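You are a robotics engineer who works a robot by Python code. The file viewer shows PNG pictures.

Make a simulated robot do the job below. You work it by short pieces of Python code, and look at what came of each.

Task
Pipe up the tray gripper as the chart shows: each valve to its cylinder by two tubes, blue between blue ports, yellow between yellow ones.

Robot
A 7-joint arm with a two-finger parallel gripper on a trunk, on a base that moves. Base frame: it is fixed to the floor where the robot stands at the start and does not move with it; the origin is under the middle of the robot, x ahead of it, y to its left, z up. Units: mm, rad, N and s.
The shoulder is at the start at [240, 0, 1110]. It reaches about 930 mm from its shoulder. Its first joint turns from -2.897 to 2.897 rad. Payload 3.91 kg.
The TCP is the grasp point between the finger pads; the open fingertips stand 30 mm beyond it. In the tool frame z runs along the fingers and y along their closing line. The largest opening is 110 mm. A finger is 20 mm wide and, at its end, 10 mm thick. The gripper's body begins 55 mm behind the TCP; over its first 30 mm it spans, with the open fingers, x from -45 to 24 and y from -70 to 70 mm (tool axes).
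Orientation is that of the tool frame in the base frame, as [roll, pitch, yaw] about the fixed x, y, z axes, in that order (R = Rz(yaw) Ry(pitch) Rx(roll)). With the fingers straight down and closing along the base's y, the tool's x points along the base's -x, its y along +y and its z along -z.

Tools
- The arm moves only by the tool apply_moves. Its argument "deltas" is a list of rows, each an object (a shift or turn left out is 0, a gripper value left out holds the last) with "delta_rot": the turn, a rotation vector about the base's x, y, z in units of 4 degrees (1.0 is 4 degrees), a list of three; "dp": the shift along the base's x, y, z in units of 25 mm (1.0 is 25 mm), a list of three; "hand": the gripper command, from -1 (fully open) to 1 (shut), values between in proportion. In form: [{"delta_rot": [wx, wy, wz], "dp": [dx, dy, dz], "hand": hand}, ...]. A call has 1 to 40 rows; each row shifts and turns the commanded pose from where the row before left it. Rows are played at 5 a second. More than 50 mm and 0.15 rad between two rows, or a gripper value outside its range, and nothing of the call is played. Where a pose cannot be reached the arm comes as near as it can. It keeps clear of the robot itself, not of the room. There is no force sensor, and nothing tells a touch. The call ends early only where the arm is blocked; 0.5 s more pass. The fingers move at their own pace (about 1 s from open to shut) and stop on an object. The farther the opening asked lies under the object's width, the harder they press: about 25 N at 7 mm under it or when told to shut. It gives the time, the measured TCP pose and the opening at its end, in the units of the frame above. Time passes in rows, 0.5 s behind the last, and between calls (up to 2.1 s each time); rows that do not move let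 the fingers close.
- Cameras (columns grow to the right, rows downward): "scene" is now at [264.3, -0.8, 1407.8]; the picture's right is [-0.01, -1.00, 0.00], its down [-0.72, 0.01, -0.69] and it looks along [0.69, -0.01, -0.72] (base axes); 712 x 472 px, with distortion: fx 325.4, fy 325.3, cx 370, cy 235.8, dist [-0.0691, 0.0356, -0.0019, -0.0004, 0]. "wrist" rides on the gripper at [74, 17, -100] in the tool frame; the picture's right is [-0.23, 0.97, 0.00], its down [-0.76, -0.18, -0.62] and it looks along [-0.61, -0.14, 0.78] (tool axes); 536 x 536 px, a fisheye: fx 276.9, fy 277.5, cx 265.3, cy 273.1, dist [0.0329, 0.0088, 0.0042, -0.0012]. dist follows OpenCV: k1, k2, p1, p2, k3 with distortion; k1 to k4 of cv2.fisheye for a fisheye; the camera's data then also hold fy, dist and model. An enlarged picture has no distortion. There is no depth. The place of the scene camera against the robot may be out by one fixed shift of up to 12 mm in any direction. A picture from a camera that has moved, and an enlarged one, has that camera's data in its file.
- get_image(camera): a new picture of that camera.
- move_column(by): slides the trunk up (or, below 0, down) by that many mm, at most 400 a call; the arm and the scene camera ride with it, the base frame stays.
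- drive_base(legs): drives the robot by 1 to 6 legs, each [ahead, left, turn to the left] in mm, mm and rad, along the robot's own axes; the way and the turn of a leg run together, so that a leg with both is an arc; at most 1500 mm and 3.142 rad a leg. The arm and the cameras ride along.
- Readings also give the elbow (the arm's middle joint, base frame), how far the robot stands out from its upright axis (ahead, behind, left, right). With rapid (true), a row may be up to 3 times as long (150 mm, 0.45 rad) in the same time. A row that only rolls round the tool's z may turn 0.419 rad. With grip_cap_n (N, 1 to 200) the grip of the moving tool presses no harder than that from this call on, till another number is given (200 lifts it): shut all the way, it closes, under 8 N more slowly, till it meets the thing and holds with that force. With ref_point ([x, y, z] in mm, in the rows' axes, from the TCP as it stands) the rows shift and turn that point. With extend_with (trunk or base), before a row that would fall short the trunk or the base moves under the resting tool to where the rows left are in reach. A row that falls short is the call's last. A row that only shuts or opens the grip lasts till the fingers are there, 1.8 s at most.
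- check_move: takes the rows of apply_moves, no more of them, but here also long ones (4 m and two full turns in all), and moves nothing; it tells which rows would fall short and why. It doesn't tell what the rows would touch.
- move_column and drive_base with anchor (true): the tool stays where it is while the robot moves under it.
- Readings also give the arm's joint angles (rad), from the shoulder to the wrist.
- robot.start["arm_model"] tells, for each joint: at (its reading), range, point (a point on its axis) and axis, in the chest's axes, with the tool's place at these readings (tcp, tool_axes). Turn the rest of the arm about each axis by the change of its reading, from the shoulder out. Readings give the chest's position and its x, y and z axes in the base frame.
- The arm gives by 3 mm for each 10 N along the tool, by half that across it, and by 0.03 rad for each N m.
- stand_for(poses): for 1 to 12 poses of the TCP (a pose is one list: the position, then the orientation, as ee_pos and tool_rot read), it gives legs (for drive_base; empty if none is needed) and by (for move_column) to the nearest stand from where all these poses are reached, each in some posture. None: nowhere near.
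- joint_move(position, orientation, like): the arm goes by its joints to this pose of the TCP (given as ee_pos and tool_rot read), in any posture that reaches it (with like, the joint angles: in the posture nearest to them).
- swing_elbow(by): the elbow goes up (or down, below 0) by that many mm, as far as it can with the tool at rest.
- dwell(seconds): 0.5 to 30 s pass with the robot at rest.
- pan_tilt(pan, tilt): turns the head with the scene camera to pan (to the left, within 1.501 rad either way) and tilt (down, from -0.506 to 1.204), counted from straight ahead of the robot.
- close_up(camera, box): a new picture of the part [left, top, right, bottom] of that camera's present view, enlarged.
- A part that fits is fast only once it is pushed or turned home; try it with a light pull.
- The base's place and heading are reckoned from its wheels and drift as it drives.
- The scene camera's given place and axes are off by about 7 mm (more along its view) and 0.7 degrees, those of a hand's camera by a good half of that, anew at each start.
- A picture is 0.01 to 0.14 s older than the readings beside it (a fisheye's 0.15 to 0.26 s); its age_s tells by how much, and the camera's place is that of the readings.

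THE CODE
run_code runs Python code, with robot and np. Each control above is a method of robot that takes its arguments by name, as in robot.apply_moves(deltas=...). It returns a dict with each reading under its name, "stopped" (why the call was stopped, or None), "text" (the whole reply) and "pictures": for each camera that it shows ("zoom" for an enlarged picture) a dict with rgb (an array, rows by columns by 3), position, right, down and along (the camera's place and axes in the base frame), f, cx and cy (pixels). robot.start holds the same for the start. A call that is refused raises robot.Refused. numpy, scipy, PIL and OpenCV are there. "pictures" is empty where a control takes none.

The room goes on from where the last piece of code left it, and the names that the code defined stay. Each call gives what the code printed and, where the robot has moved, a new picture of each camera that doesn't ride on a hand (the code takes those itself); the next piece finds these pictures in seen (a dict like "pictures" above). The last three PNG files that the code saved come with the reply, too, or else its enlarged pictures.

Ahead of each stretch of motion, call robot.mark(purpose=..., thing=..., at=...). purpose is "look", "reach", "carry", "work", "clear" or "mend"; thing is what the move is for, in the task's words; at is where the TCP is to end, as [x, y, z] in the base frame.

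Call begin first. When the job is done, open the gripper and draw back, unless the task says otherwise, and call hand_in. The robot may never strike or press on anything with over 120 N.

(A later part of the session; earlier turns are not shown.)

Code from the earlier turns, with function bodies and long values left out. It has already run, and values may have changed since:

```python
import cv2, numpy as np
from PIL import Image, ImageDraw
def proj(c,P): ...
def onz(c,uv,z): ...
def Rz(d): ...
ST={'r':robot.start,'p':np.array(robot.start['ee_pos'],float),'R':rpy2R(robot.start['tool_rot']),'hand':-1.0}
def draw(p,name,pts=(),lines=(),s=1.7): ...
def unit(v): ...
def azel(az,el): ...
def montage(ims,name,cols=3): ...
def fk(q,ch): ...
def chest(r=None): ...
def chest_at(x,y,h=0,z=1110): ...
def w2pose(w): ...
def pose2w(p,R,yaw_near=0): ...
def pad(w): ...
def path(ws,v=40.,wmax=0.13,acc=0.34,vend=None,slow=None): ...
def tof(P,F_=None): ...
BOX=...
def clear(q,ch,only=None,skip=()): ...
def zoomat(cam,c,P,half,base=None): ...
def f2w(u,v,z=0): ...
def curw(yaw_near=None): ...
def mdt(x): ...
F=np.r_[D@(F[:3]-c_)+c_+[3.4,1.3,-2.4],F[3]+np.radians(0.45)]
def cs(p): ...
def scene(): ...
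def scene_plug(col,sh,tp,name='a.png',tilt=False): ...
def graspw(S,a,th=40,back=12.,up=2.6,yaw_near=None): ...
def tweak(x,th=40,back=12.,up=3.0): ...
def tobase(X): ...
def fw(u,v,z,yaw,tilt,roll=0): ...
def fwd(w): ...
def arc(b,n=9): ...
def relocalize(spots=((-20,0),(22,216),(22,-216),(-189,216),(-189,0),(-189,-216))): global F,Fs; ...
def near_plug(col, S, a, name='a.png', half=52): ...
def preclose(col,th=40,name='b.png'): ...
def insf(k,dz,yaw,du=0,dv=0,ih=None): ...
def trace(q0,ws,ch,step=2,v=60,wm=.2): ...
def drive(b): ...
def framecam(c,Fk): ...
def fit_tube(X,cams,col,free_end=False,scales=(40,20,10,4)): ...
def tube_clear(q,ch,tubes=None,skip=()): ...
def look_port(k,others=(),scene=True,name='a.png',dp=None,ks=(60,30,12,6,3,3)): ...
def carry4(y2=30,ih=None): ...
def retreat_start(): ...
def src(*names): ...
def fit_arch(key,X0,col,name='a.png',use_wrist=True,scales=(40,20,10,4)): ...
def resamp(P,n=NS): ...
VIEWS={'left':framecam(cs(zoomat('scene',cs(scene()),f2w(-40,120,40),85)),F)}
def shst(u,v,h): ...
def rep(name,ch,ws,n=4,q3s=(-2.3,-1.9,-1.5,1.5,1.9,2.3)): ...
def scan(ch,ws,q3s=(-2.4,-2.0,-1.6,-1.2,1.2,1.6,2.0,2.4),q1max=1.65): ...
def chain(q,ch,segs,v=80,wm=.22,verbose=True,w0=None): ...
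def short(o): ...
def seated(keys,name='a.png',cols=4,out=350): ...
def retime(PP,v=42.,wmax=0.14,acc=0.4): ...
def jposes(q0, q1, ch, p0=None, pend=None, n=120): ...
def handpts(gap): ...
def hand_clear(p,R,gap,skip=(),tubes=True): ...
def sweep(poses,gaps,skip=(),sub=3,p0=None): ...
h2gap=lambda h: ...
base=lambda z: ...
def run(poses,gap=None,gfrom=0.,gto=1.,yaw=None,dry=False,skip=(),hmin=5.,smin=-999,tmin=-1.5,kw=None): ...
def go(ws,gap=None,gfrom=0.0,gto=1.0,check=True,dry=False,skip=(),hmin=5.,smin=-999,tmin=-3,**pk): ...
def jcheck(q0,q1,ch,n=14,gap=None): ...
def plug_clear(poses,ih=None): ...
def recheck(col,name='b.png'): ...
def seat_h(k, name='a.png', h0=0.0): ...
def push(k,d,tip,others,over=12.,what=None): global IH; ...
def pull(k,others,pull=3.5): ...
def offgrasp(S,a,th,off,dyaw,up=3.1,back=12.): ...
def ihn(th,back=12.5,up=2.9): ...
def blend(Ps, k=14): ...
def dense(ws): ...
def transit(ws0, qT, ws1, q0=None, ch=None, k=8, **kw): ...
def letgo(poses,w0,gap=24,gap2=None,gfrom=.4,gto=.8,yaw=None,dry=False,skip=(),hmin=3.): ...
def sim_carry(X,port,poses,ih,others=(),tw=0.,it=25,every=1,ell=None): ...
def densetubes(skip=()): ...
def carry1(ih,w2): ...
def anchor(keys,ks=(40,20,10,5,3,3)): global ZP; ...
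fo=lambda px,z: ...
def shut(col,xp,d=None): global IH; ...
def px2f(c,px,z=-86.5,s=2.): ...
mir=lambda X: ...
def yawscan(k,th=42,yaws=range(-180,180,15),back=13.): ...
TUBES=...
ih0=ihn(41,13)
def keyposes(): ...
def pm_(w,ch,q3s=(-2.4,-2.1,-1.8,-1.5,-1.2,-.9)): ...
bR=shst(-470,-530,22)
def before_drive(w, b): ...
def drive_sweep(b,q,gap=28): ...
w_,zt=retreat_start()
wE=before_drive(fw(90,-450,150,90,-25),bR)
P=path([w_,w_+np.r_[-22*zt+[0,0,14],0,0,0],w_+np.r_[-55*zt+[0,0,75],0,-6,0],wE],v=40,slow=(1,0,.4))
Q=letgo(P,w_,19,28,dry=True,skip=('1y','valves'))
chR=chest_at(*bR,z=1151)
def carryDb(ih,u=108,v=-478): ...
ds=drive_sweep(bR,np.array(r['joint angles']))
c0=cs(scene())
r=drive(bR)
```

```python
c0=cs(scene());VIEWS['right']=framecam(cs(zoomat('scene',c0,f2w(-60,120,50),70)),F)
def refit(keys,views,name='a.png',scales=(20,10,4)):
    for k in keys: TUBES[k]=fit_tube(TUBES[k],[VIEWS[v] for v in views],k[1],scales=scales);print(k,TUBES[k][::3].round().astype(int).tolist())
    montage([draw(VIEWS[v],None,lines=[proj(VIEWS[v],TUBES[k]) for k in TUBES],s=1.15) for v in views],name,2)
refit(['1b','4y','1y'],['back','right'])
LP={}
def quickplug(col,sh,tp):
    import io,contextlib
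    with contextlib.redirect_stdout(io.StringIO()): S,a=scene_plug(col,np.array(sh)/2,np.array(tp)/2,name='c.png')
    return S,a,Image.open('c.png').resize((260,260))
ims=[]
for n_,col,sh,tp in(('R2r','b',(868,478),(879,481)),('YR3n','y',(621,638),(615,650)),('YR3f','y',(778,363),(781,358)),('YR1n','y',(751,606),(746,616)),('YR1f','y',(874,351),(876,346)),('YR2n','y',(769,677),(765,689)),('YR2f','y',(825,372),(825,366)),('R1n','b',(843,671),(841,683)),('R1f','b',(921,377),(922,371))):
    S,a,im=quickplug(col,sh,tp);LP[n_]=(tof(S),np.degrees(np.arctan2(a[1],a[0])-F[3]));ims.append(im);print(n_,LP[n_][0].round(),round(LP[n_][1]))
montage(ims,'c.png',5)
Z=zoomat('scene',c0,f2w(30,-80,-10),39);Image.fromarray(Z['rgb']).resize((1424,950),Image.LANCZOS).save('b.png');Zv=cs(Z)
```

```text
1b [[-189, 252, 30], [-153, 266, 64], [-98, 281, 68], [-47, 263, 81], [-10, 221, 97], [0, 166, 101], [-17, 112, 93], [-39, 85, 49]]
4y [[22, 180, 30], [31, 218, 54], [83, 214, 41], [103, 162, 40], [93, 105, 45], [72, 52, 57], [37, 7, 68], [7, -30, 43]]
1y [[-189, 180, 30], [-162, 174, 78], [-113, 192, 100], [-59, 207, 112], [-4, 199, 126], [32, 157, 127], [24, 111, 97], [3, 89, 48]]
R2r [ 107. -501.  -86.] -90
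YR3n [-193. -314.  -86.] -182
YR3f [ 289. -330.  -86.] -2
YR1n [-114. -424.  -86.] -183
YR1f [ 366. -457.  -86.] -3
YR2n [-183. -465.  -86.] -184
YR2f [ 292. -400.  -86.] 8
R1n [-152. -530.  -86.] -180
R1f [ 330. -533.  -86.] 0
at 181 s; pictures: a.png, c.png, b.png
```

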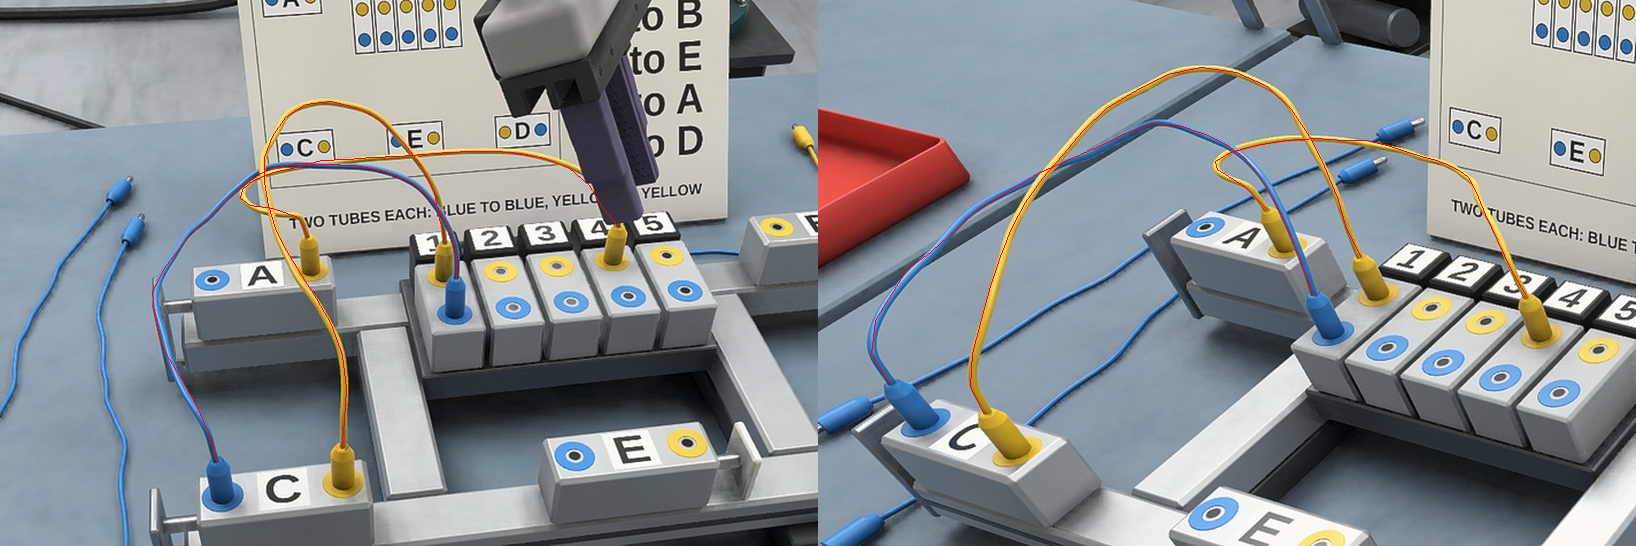

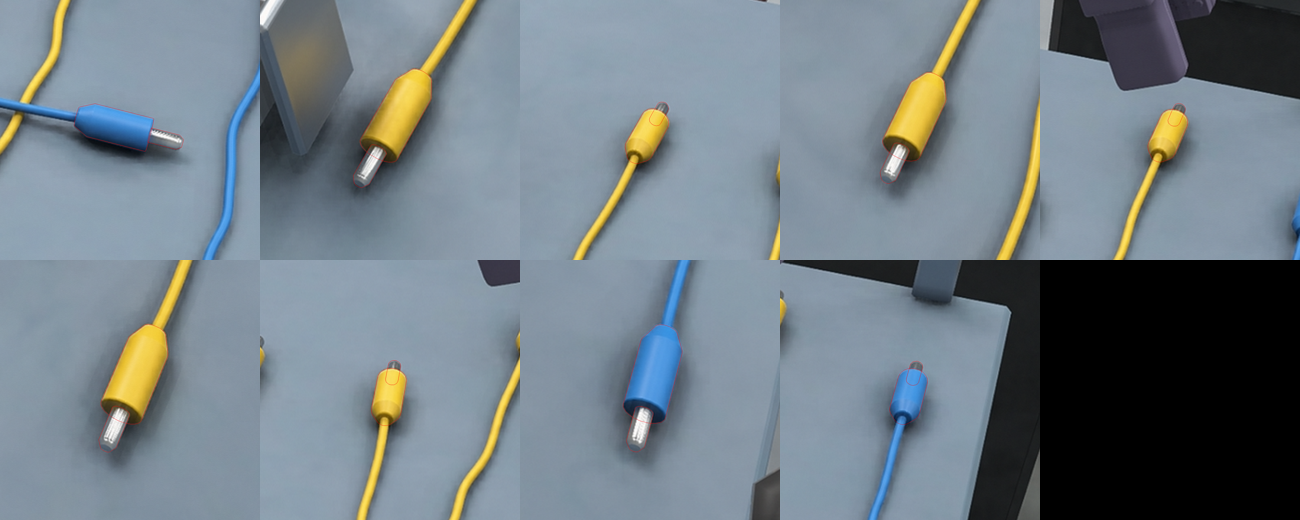

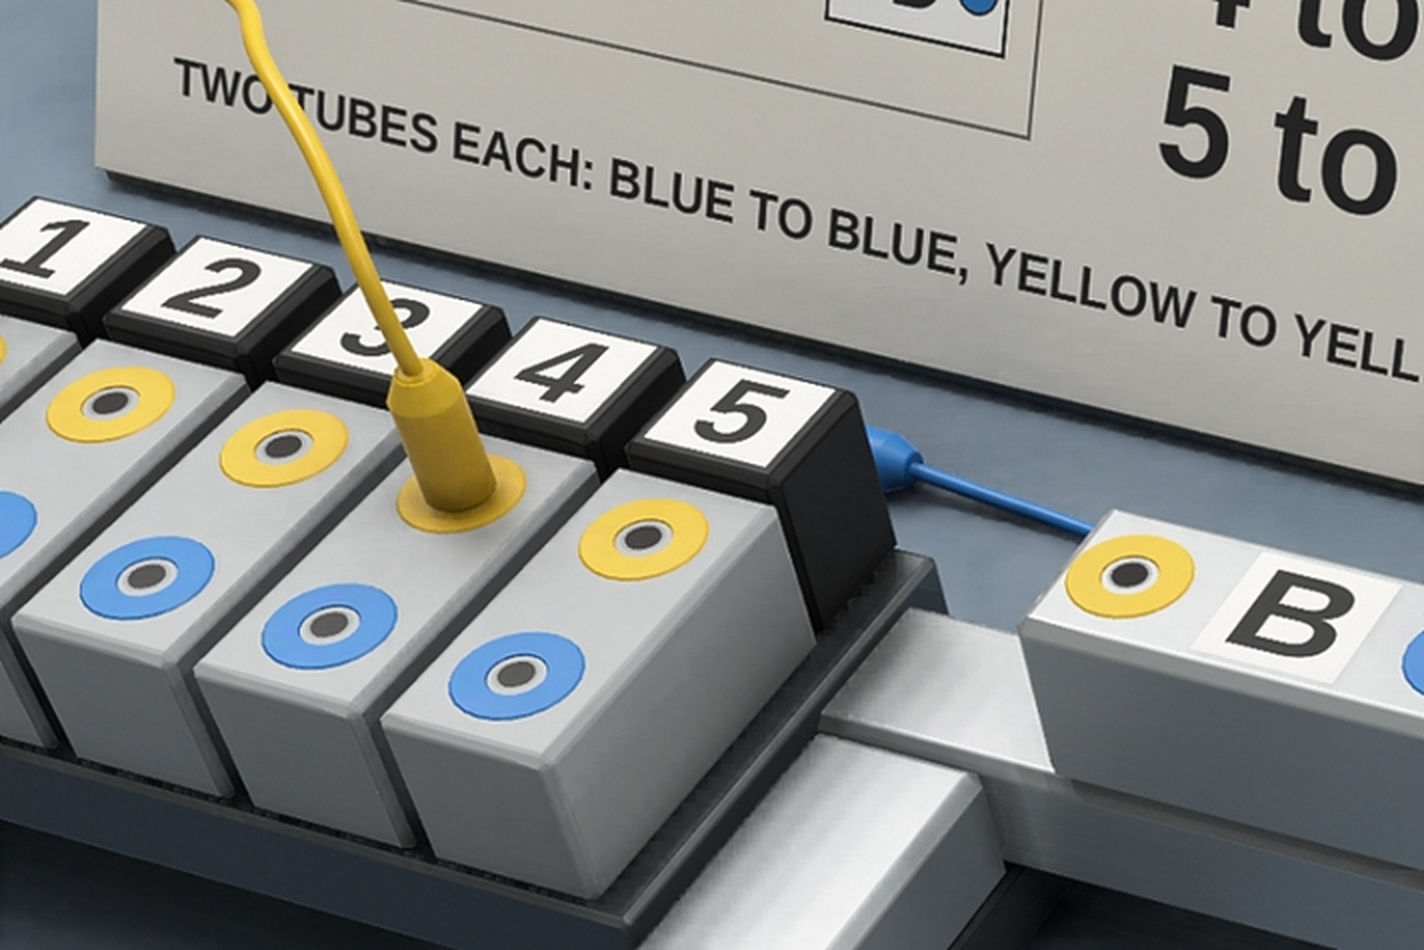

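```python
fo=lambda px,z:tof(onz(Zv,np.array(px)/2.-.25,F[2]+z)).round(1).tolist()
print('ring 5y',fo((644,538),0))
for z in(0,2,4,6,8): print(z,[fo(p,z) for p in((643,440),(769,468),(838,388),(716,360))])
print('valve top',[fo(p,-.7) for p in((622,468),(760,502),(541,757),(392,713))])
print('R2 far plug tail',fo((915,466),-86.5),'tube',fo((1085,528),-91))
Zt=cs(zoomat('scene',c0,f2w(60,-420,-90),95))
def top_view(c,name,z=-90,u=(-300,430),v=(-640,-100),s=1.4):
    U,V=np.meshgrid(np.arange(u[1],u[0],-1/s),np.arange(v[1],v[0],-1/s),indexing='ij');uv=proj(c,tobase(np.c_[U.ravel(),V.ravel(),np.full(U.size,z)])).astype(np.float32)
    im=Image.fromarray(cv2.remap(c['rgb'],uv[:,0].reshape(U.shape),uv[:,1].reshape(U.shape),cv2.INTER_CUBIC));d=ImageDraw.Draw(im)
    for a in range(-600,601,100):
        if u[0]<a<u[1]: d.line([(0,(u[1]-a)*s),(im.width,(u[1]-a)*s)],fill=(255,255,255));d.text((2,(u[1]-a)*s),str(a),fill=(0,0,0))
        if v[0]<a<v[1]: d.line([((v[1]-a)*s,0),((v[1]-a)*s,im.height)],fill=(255,255,255));d.text(((v[1]-a)*s+2,2),str(a),fill=(0,0,0))
    im.save(name)
top_view(Zt,'a.png')
```

```text
ring 5y [0.0, -84.2, 0.0]
0 [[26.1, -66.8, 0.0], [26.9, -95.5, 0.0], [53.9, -94.8, 0.0], [53.5, -66.1, 0.0]]
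2 [[24.1, -68.7, 2.0], [24.9, -97.3, 2.0], [51.8, -96.5, 2.0], [51.5, -68.0, 2.0]]
4 [[22.2, -70.6, 4.0], [23.0, -99.1, 4.0], [49.7, -98.3, 4.0], [49.4, -69.9, 4.0]]
6 [[20.2, -72.5, 6.0], [21.0, -100.9, 6.0], [47.6, -100.1, 6.0], [47.3, -71.8, 6.0]]
8 [[18.2, -74.4, 8.0], [19.0, -102.7, 8.0], [45.6, -101.9, 8.0], [45.2, -73.7, 8.0]]
valve top [[17.8, -67.2, -0.7], [17.8, -99.0, -0.7], [-59.3, -101.1, -0.7], [-58.4, -67.8, -0.7]]
R2 far plug tail [124.1, -50.2, -86.5] tube [122.0, -95.6, -91.0]
at 181 s; pictures: a.png
```

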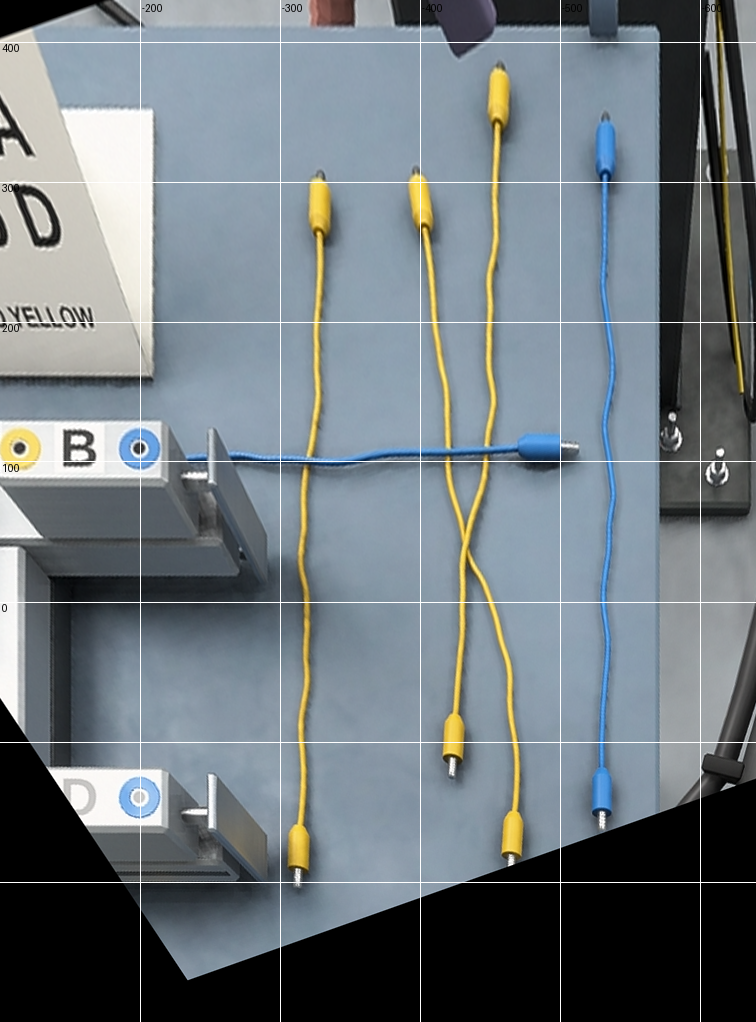

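```python
BOX['coils']=[19,53,-102,102,-72,4];BOX['valves']=[-62,19,-104,104,-72,-0.5];BOX['vbase']=[-69,58,-110,110,-72,-36]
def lp(n_): return tobase(LP[n_][0]),azel(np.radians(LP[n_][1])+F[3],0)
def pregrasp(S,a,th=40,h=62,back=12.,yaw_near=None):
    w=graspw(S,a,th,back,2.9,yaw_near);w[:3]+=np.array([0,0,h])-12*a;return w
def take2(col,S,a,th=40,back=12.5,up=2.9,hmin=4.):
    S,a=near_plug(col,S,a,name='c.png');el=np.degrees(np.arcsin(a[2]));a=a if abs(el)>3 else unit(a*[1,1,0])
    wg=graspw(S,a,th,back,up);wg[2]+=-back*a[2]
    go([wg],v=16,hmin=hmin,tmin=-3.5)
    x=preclose(col,th=th+(el if abs(el)>3 else 0),name='a.png');S_,a_=mdt(x);want=up+10*(np.cos(np.radians(th))-np.cos(np.radians(40)))
    d=tweak(x,th,back,want);d=d-(d@ST['R'][:,1])*ST['R'][:,1]*(abs(d@ST['R'][:,1])<2.5);d[2]=np.clip(d[2],-2.2,0)
    if d[2]>-0.7: d[2]=0
    if np.hypot(*d[:2])<1.5: d[:2]=0
    print('last tweak',d);return shut(col,x,d)
S,a=lp('R2r');wp=pregrasp(S,a);print(fwd(curw()),fwd(wp))
robot.mark(purpose='reach',thing='right plug of the top blue tube on the right',at=[float(v) for v in w2pose(graspw(S,a))[0]])
r=go([wp],v=36)
x=take2('b',S,a)
```

```text
[  72.8 -479.6  150.1   88.7  -24.8   -0.5] [ 107.4 -476.7  -21.6   89.5  -50.     0. ]
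rows 8 | sim err 0.0 marg [2.1  0.16 0.47 1.07 1.17 0.1  0.5 ] end [ 0.43  1.73 -2.09  1.1  -1.69  1.9   2.49] 
  hand (71.8, 'body', 'pB', 7) table 62.7 tubes (315, 'body', '4y', 6) | arm 81 ('flange', 'pB') tubes (240, 'wrist', '4y') | every row is in reach
t 183.0 pos [1060.4, -487.3, 936.6] rot [-3.14, -0.871, -1.474] gap 27.5 q [0.419, 1.752, -2.149, 1.108, -1.639, 1.868, 2.506] elbow [838.0, -597.9, 1198.8] chest [390.2, -685.9, 1153.7] stopped None
   err [-0.446 -0.533 -1.187] [ 0.101 -0.049 -0.098]
plug [1069.28  -534.866  852.131] az -81.2 el -1.5 e 0.10 n 228 frame [ 111. -502.  -88.]
rows 7 | sim err 0.1 marg [2.44 0.42 0.37 1.06 1.16 0.14 0.49] end [ 0.42  1.66 -2.2   1.1  -1.71  1.77  2.51] 
  hand (68.9, 'body', 'pB', 2) table -0.7 tubes (315, 'body', '4y', 0) | arm 40 ('wrist', 'pB') tubes (235, 'wrist', '4y') | every row is in reach
t 184.7 pos [1063.7, -500.7, 877.5] rot [-3.14, -0.875, -1.421] gap 27.8 q [0.422, 1.667, -2.199, 1.1, -1.703, 1.772, 2.508] elbow [839.4, -599.3, 1168.8] chest [389.7, -686.0, 1153.8] stopped None
   err [-0.151 -0.897  3.185] [-0.123 -0.078 -0.149]
in hand: shoulder [ 4.855  1.408 41.157] angle 37.58 side -0.08 | tips 11.8 behind shoulder, axis 3.0 below tips, y at grip 1.43 e 0.19 302
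last tweak [0. 0. 0.]
t 185.7 pos [1063.4, -500.2, 877.5] rot [-3.141, -0.878, -1.418] gap 12.8 q [0.419, 1.667, -2.199, 1.096, -1.703, 1.775, 2.506] elbow [837.2, -598.0, 1168.8] chest [389.6, -685.8, 1153.7] stopped None
in hand: shoulder [ 5.389 -0.632 41.411] angle 37.52 side -1.15 | tips 12.3 behind shoulder, axis 2.7 below tips, y at grip -0.27 e 0.34 156
at 186 s; pictures: scene, c.png, a.png, b.png
```

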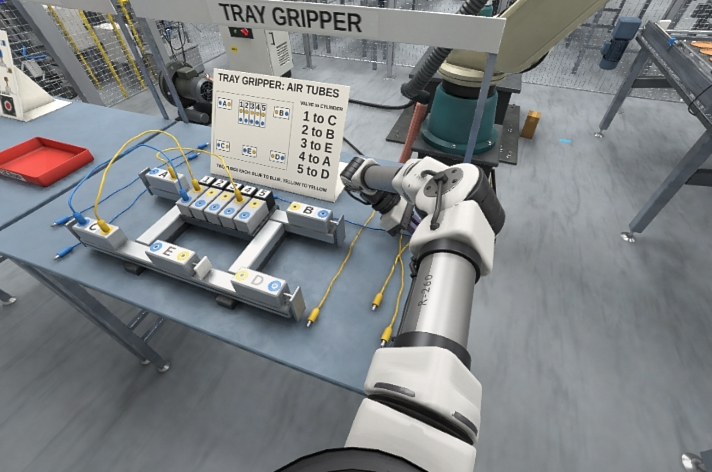

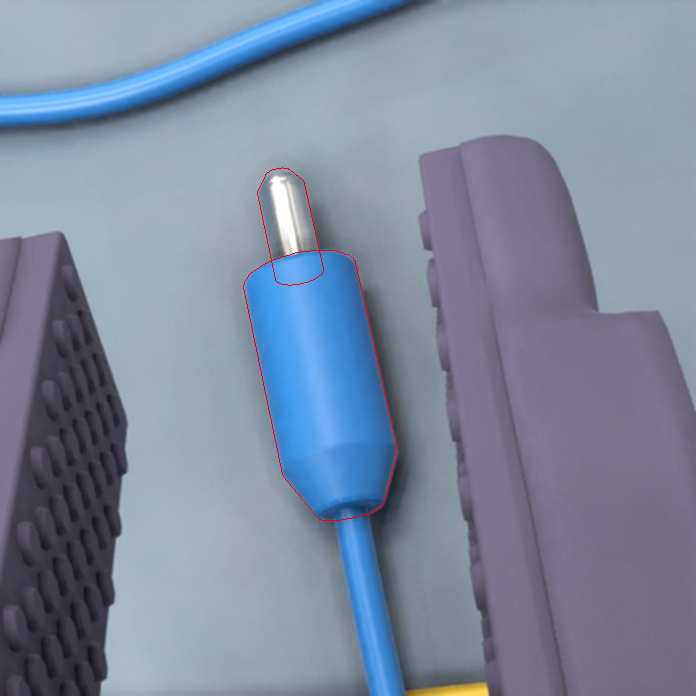

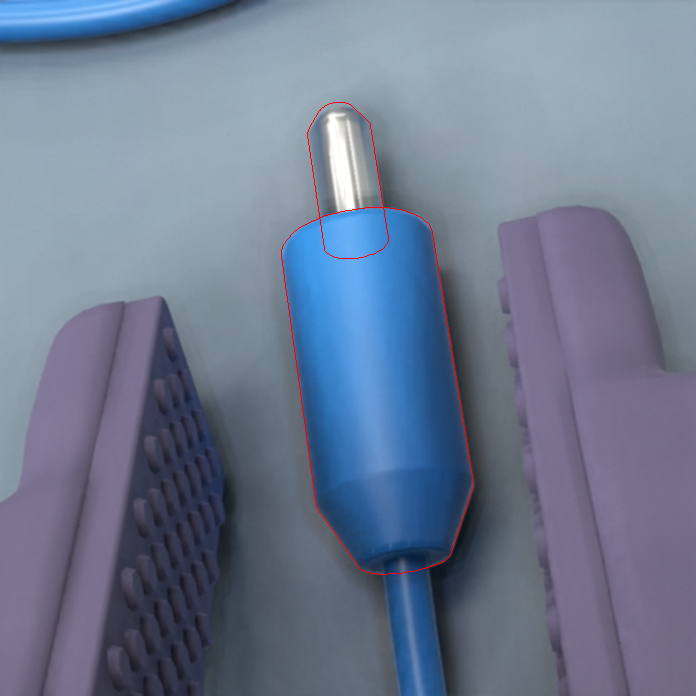

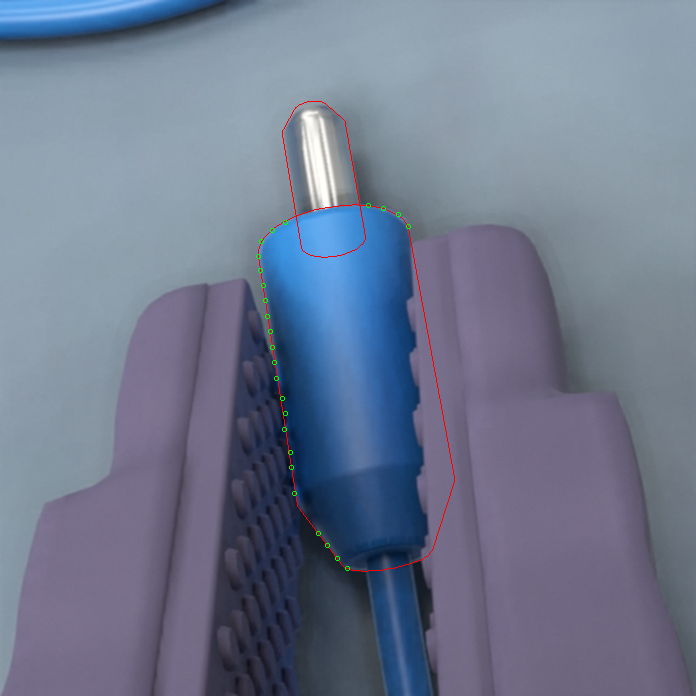

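```python
w0=fwd(curw());print(w0)
ws=[fw(w0[0],w0[1]-6,-40,w0[3],-45),fw(114,-560,75,92,-12),fw(116,-610,160,94,22),fw(114,-645,185,95,36)]
Q,P=go(ws,v=30,wmax=.11,dry=True)
robot.mark(purpose='carry',thing='blue tube plug to cylinder D blue port, drawing its far end out from behind the valves',at=[float(v) for v in w2pose(pad(insf('Db',26,102)))[0]])
r=go(ws,v=30,wmax=.11,tmin=-3)
Zt=cs(zoomat('scene',cs(scene()),f2w(60,-400,-60),95));Image.fromarray(Zt['rgb']).resize((1424,950),Image.LANCZOS).save('b.png');top_view(Zt,'a.png')
```

```text
[ 110.2 -489.9  -85.1   92.6  -50.     0. ]
rows 18 | sim err 0.1 marg [1.68 0.25 0.37 0.88 1.16 0.24 0.5 ] end [ 1.19  1.75 -1.39  0.91 -0.89  1.76  1.73] 
  hand (75.6, 'body', 'pB', 0) table 1.3 tubes (334, 'body', '4y', 0) | arm 46 ('wrist', 'pB') tubes (238, 'wrist', '4y') | every row is in reach
rows 18 | sim err 0.1 marg [1.68 0.25 0.37 0.88 1.16 0.24 0.5 ] end [ 1.19  1.75 -1.39  0.91 -0.89  1.76  1.73] 
  hand (75.6, 'body', 'pB', 0) table 1.3 tubes (334, 'body', '4y', 0) | arm 46 ('wrist', 'pB') tubes (238, 'wrist', '4y') | every row is in reach
t 189.8 pos [1089.9, -693.4, 1151.3] rot [3.141, 0.633, -1.381] gap 12.8 q [1.192, 1.752, -1.391, 0.923, -0.888, 1.759, 1.738] elbow [765.5, -850.4, 1222.7] chest [390.1, -685.8, 1153.6] stopped None
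   err [-1.358  0.158  1.926] [ 0.258  0.078 -0.284]
at 190 s; pictures: scene, b.png, a.png
```

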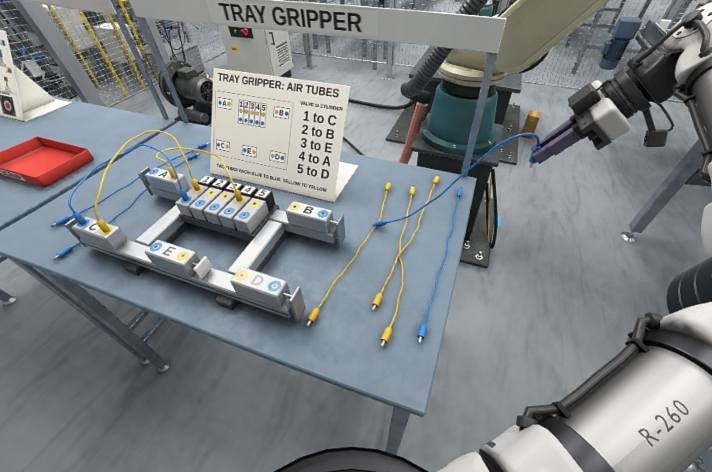

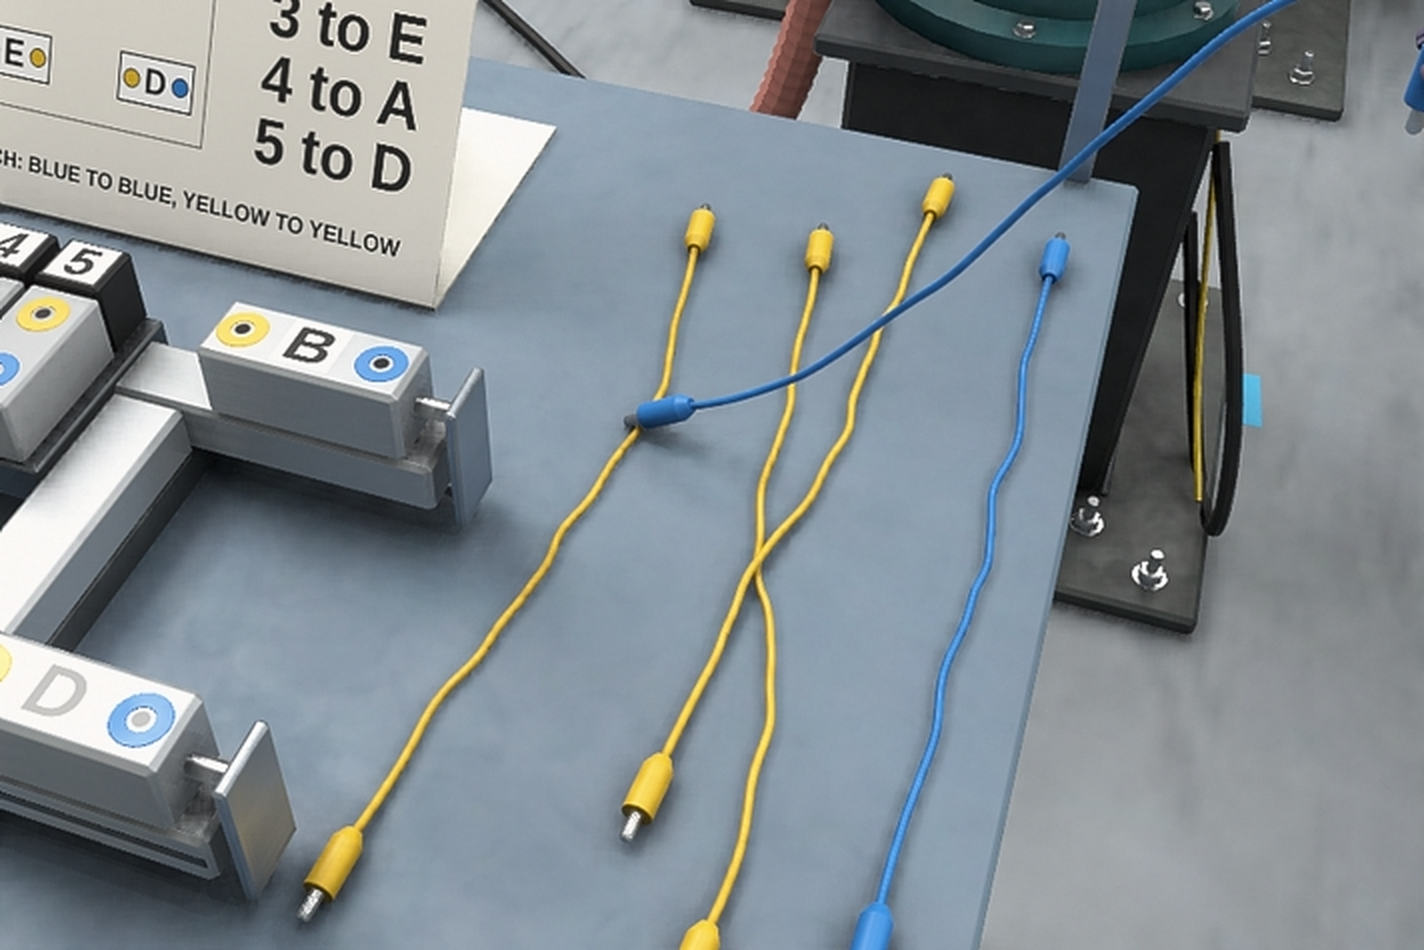

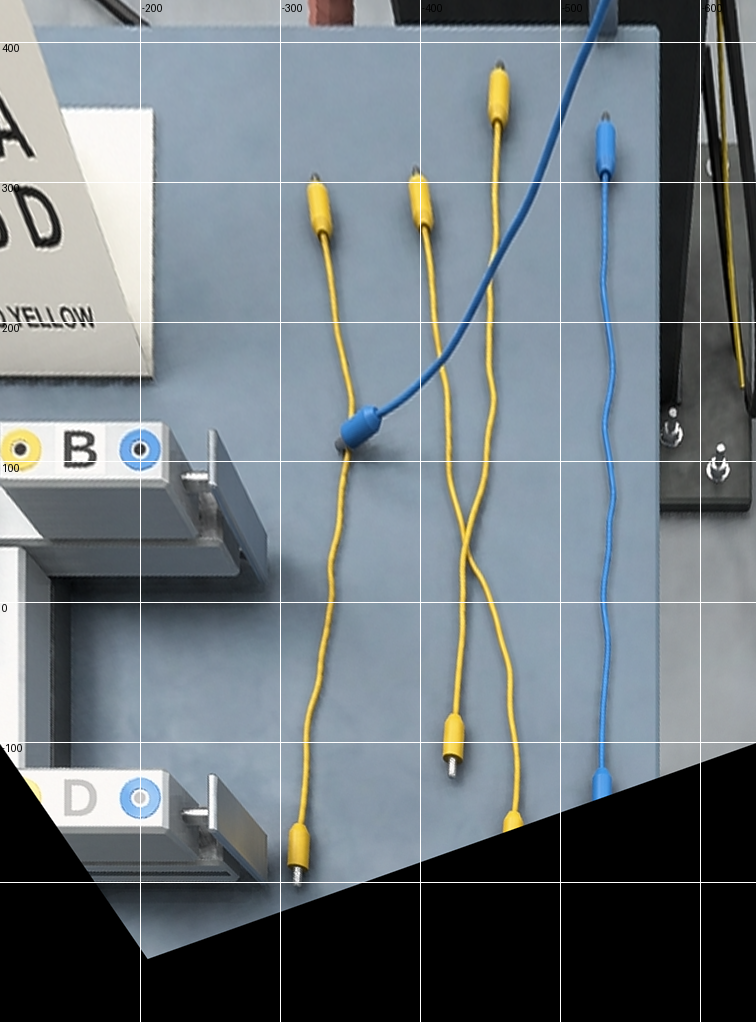

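```python
ws=[fw(60,-668,188,96,37),fw(-10,-668,190,97,37.5)]
r=go(ws,v=22,wmax=.11)
Zt=cs(zoomat('scene',cs(scene()),f2w(60,-400,-60),75));Image.fromarray(Zt['rgb']).resize((1424,950),Image.LANCZOS).save('b.png');top_view(Zt,'a.png')
```

```text
rows 9 | sim err 0.0 marg [1.28 0.41 1.18 0.9  1.97 0.24 1.15] end [ 1.58  1.71 -1.3   1.46 -0.8   1.7   1.85] 
  hand (245.3, 'body', 'sign', 0) table 283.4 tubes (624, 'tip', '4y', 0) | arm 281 ('flange', 'sign') tubes (627, 'finger', '4y') | every row is in reach
t 193.6 pos [970.4, -730.3, 1155.8] rot [3.141, 0.654, -1.338] gap 12.8 q [1.581, 1.716, -1.306, 1.459, -0.799, 1.702, 1.854] elbow [668.1, -944.0, 1214.1] chest [390.0, -685.8, 1153.6] stopped None
   err [-0.799 -0.046  1.896] [-0.034  0.02   0.18 ]
at 194 s; pictures: scene, b.png, a.png
```

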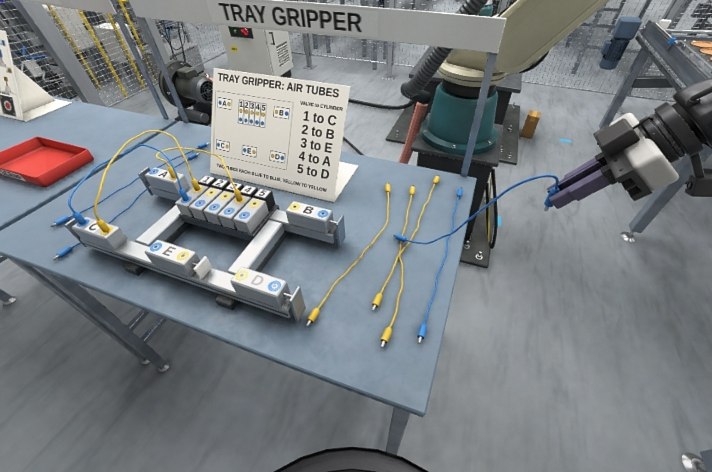

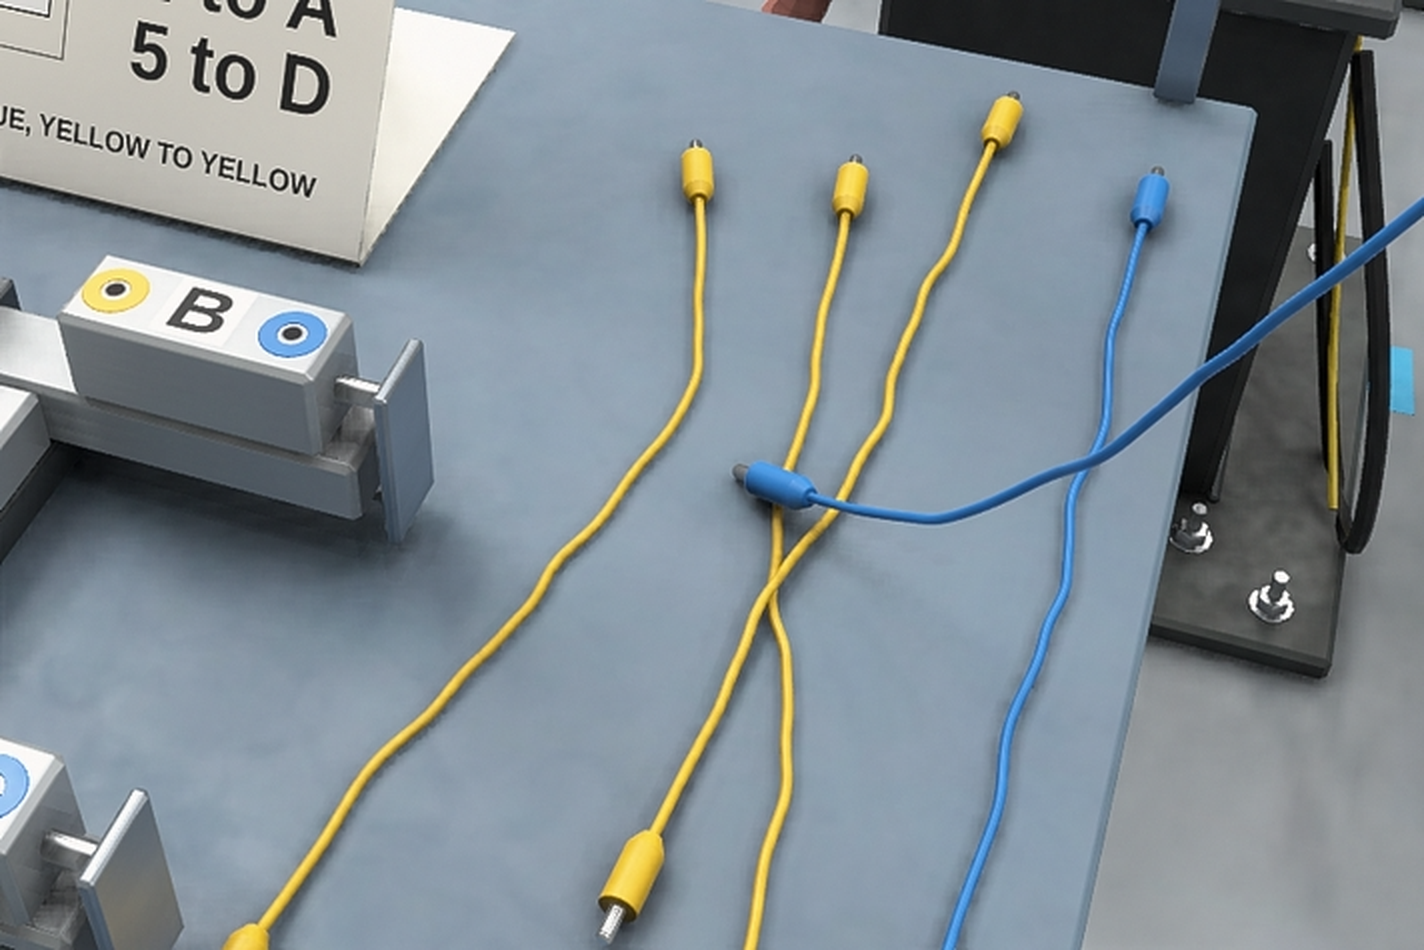

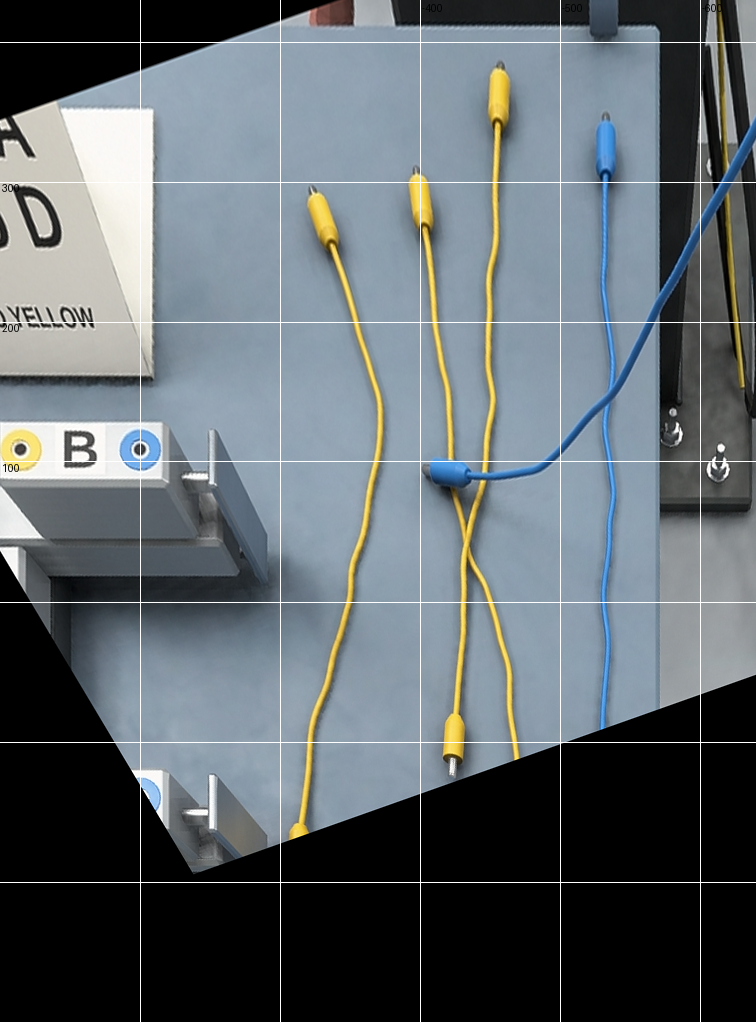

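```python
ws=[fw(-120,-605,188,100,34),fw(-205,-490,185,104,28),fw(-222,-385,165,105,30),insf('Db',85,104,-10,-40),insf('Db',45,103,0,-3),insf('Db',26,103)]
Q,P=go(ws,v=30,wmax=.11,slow=(0,1,.4),dry=True)
for i in range(0,len(P),3): print(fwd(pose2w(*P[i],100)).round().astype(int),Q[i].round(2),tof(fk(Q[i],chest())[2][3]).round())
```

```text
rows 23 | sim err 0.1 marg [1.04 0.2  0.85 0.2  1.81 0.31 0.33] end [ 1.04  1.94 -1.71  2.27 -1.05  0.62  2.67] 
  hand (31.9, 'tip', 'D', 22) table 123.9 tubes (264, 'tip', '4y', 22) | arm 127 ('flange', 'pD') tubes (263, 'finger', '4y') | every row is in reach
[ -16 -666  190   97   37    0] [ 1.59  1.71 -1.3   1.49 -0.8   1.7   1.86] [-340. -870.  274.]
[ -82 -633  189   99   36    0] [ 1.73  1.72 -1.26  1.78 -0.77  1.63  1.97] [-386. -887.  276.]
[-150 -576  187  101   32    0] [ 1.82  1.75 -1.19  2.07 -0.74  1.53  2.1 ] [-416. -891.  290.]
[-200 -504  186  104   28    0] [ 1.78  1.83 -1.12  2.27 -0.71  1.4   2.28] [-405. -880.  321.]
[-221 -418  174  105   29    0] [ 1.61  1.92 -1.14  2.36 -0.71  1.2   2.45] [-352. -851.  350.]
[-212 -338  137  105   34    1] [ 1.37  1.95 -1.33  2.35 -0.81  0.95  2.55] [-285. -809.  355.]
[-193 -274   80  104   38    1] [ 1.15  1.94 -1.57  2.29 -0.95  0.73  2.63] [-226. -759.  345.]
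[-188 -255   45  103   38    1] [ 1.05  1.94 -1.69  2.27 -1.04  0.64  2.67] [-206. -735.  340.]
at 194 s; pictures: scene
```

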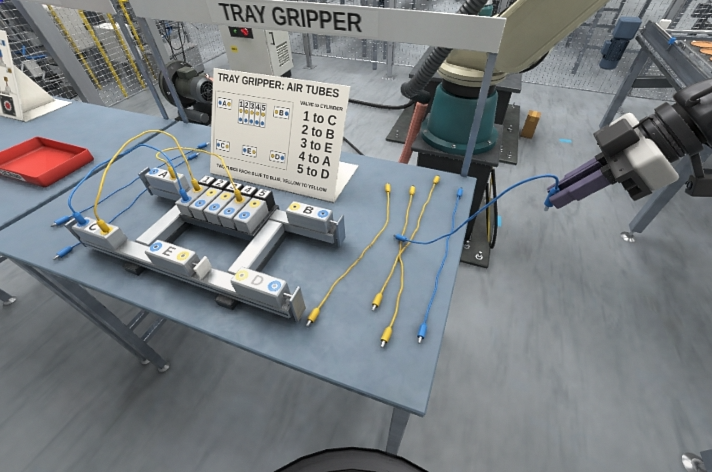

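```python
ws=[fw(-100,-592,188,100,34),fw(-176,-492,186,104,30),fw(-224,-402,180,105,29),fw(-228,-335,160,105,32),insf('Db',85,104,-12,-22),insf('Db',45,103,0,-2),insf('Db',26,103)]
r=go(ws,v=28,wmax=.11,slow=(0,1,.4))
x=recheck('b')
ST['off']=np.zeros(3);oth=('Dy','Ey','Eb')
d,tip,Zh=look_port('Db',oth)
Zt=cs(zoomat('scene',cs(scene()),f2w(0,-380,-60),75));Image.fromarray(Zt['rgb']).resize((1068,712),Image.LANCZOS).save('c.png')
```

```text
rows 25 | sim err 0.1 marg [1.13 0.17 0.85 0.2  1.81 0.31 0.33] end [ 1.04  1.94 -1.72  2.27 -1.05  0.62  2.67] 
  hand (31.9, 'tip', 'D', 24) table 123.9 tubes (264, 'tip', '4y', 24) | arm 127 ('flange', 'pD') tubes (263, 'finger', '4y') | every row is in reach
t 199.2 pos [751.4, -339.9, 1001.2] rot [3.116, 0.657, -1.248] gap 12.8 q [1.042, 1.925, -1.714, 2.271, -1.065, 0.63, 2.674] elbow [782.6, -797.8, 1274.9] chest [389.6, -685.9, 1155.4] stopped None
   err [-0.212 -2.174 -1.037] [0.124 0.055 0.209]
in hand: shoulder [ 5.217 -0.533 41.297] angle 36.03 side -1.20 | tips 12.2 behind shoulder, axis 2.4 below tips, y at grip -0.16 e 0.26 113
pnp [ 1.455 -0.657  1.461  0.    -0.007  0.005] [('Db', 110, 0.24), ('Dy', 0, None), ('Ey', 28, 0.46), ('Eb', 22, 0.25)]
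shoulder - port [-0.838  1.103 25.053] tip [-0.876  1.077 11.559] | tool - commanded [-0.899  1.116 -0.928]
at 199 s; pictures: scene, b.png, a.png, c.png
```

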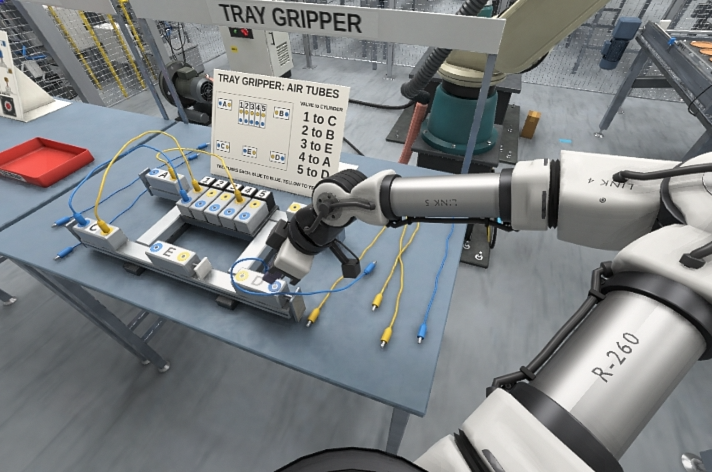

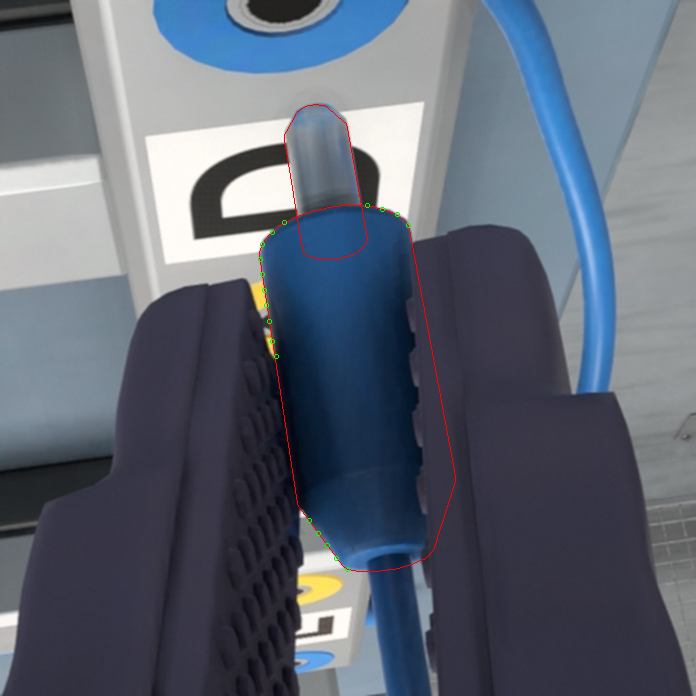

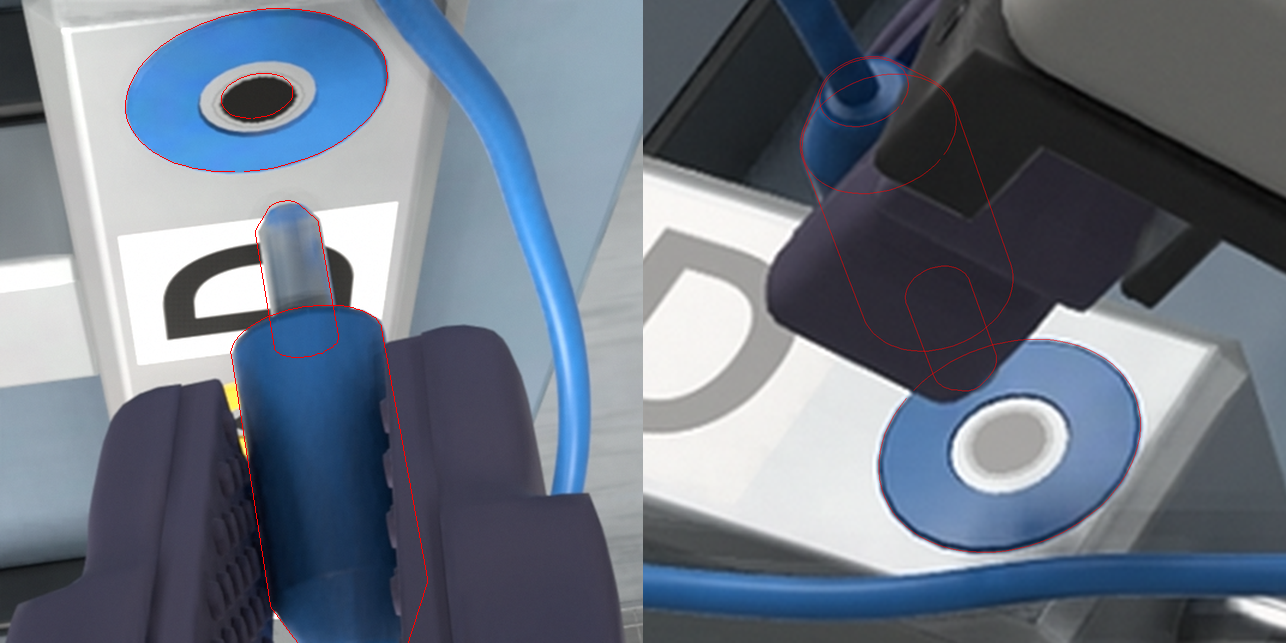

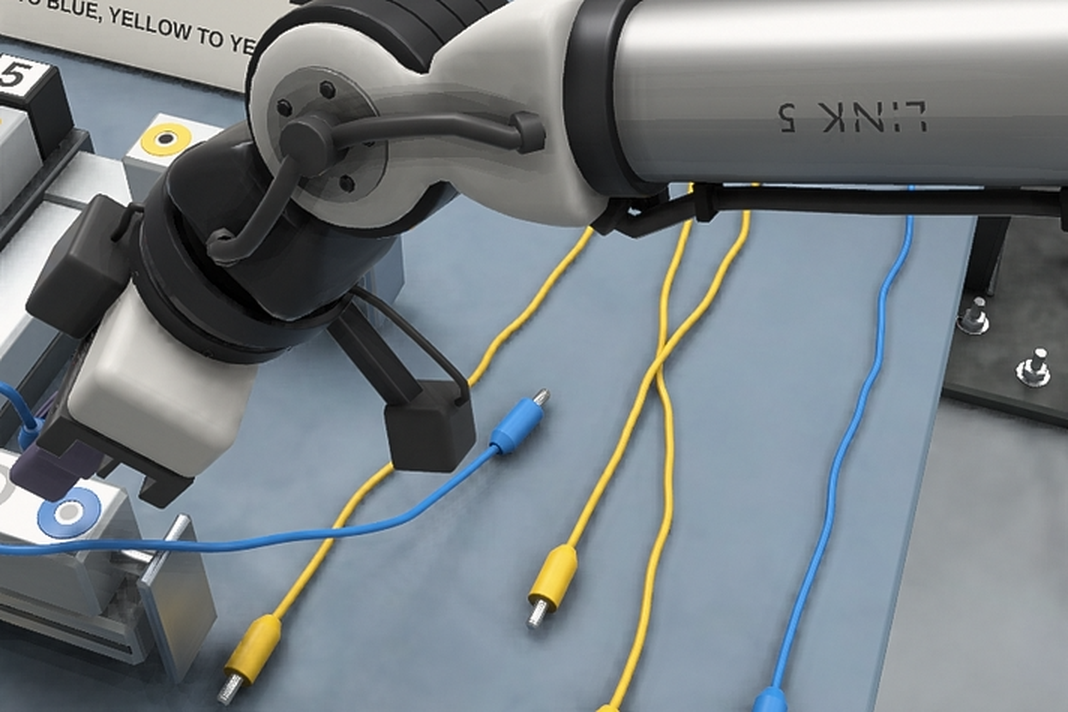

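```python
hh=push('Db',d,tip,oth,over=12,what='blue tube plug into cylinder D blue port')
if abs(hh)<0.9: pull('Db',oth)
c0=cs(scene());Zt=cs(zoomat('scene',c0,f2w(-130,-300,-30),75));Image.fromarray(Zt['rgb']).resize((1068,712),Image.LANCZOS).save('c.png')
```

```text
tilt fix 0.0 hand (9.6, 'tip', 'pD', 4) (264, 'tip', '4y', 0)
t 201.2 pos [752.1, -339.2, 975.4] rot [3.132, 0.676, -1.241] gap 12.8 q [1.026, 1.895, -1.796, 2.272, -1.134, 0.562, 2.669] elbow [789.5, -796.9, 1262.0] chest [389.1, -687.2, 1156.6] stopped None
   err [-0.369 -0.385 10.215] [ 1.386 -0.281  0.044]
pnp [ 3.54  -1.904  1.173 -0.009 -0.026  0.003] [('Db', 41, 0.2), ('Dy', 0, None), ('Ey', 12, 0.67), ('Eb', 7, 0.48)]
shoulder - port [-0.088  1.228 -0.858] tip [ -0.048   1.303 -14.352] | tool - commanded [-1.582  1.939 10.103]
plug stands -0.54 over the port (e 0.13 n 66)
t 202.0 pos [753.1, -339.9, 977.5] rot [3.121, 0.65, -1.249] gap 12.7 q [1.018, 1.916, -1.787, 2.272, -1.124, 0.578, 2.684] elbow [786.8, -794.7, 1269.8] chest [390.6, -685.8, 1156.2] stopped None
   err [ 0.631 -1.085 -3.185] [-0.185 -0.287 -0.022]
pnp [ 1.182  0.335  0.328  0.001 -0.01   0.005] [('Db', 43, 0.17), ('Dy', 0, None), ('Ey', 54, 0.73), ('Eb', 46, 0.58)]
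shoulder - port [0.112 0.34  0.04 ] tip [  0.091   0.295 -13.453] | tool - commanded [-0.897  1.475 -4.353]
plug stands 0.19 over the port (e 0.19 n 67)
HOLDS | pull taken up 3.4 mm
at 202 s; pictures: scene, a.png, b.png, c.png
```

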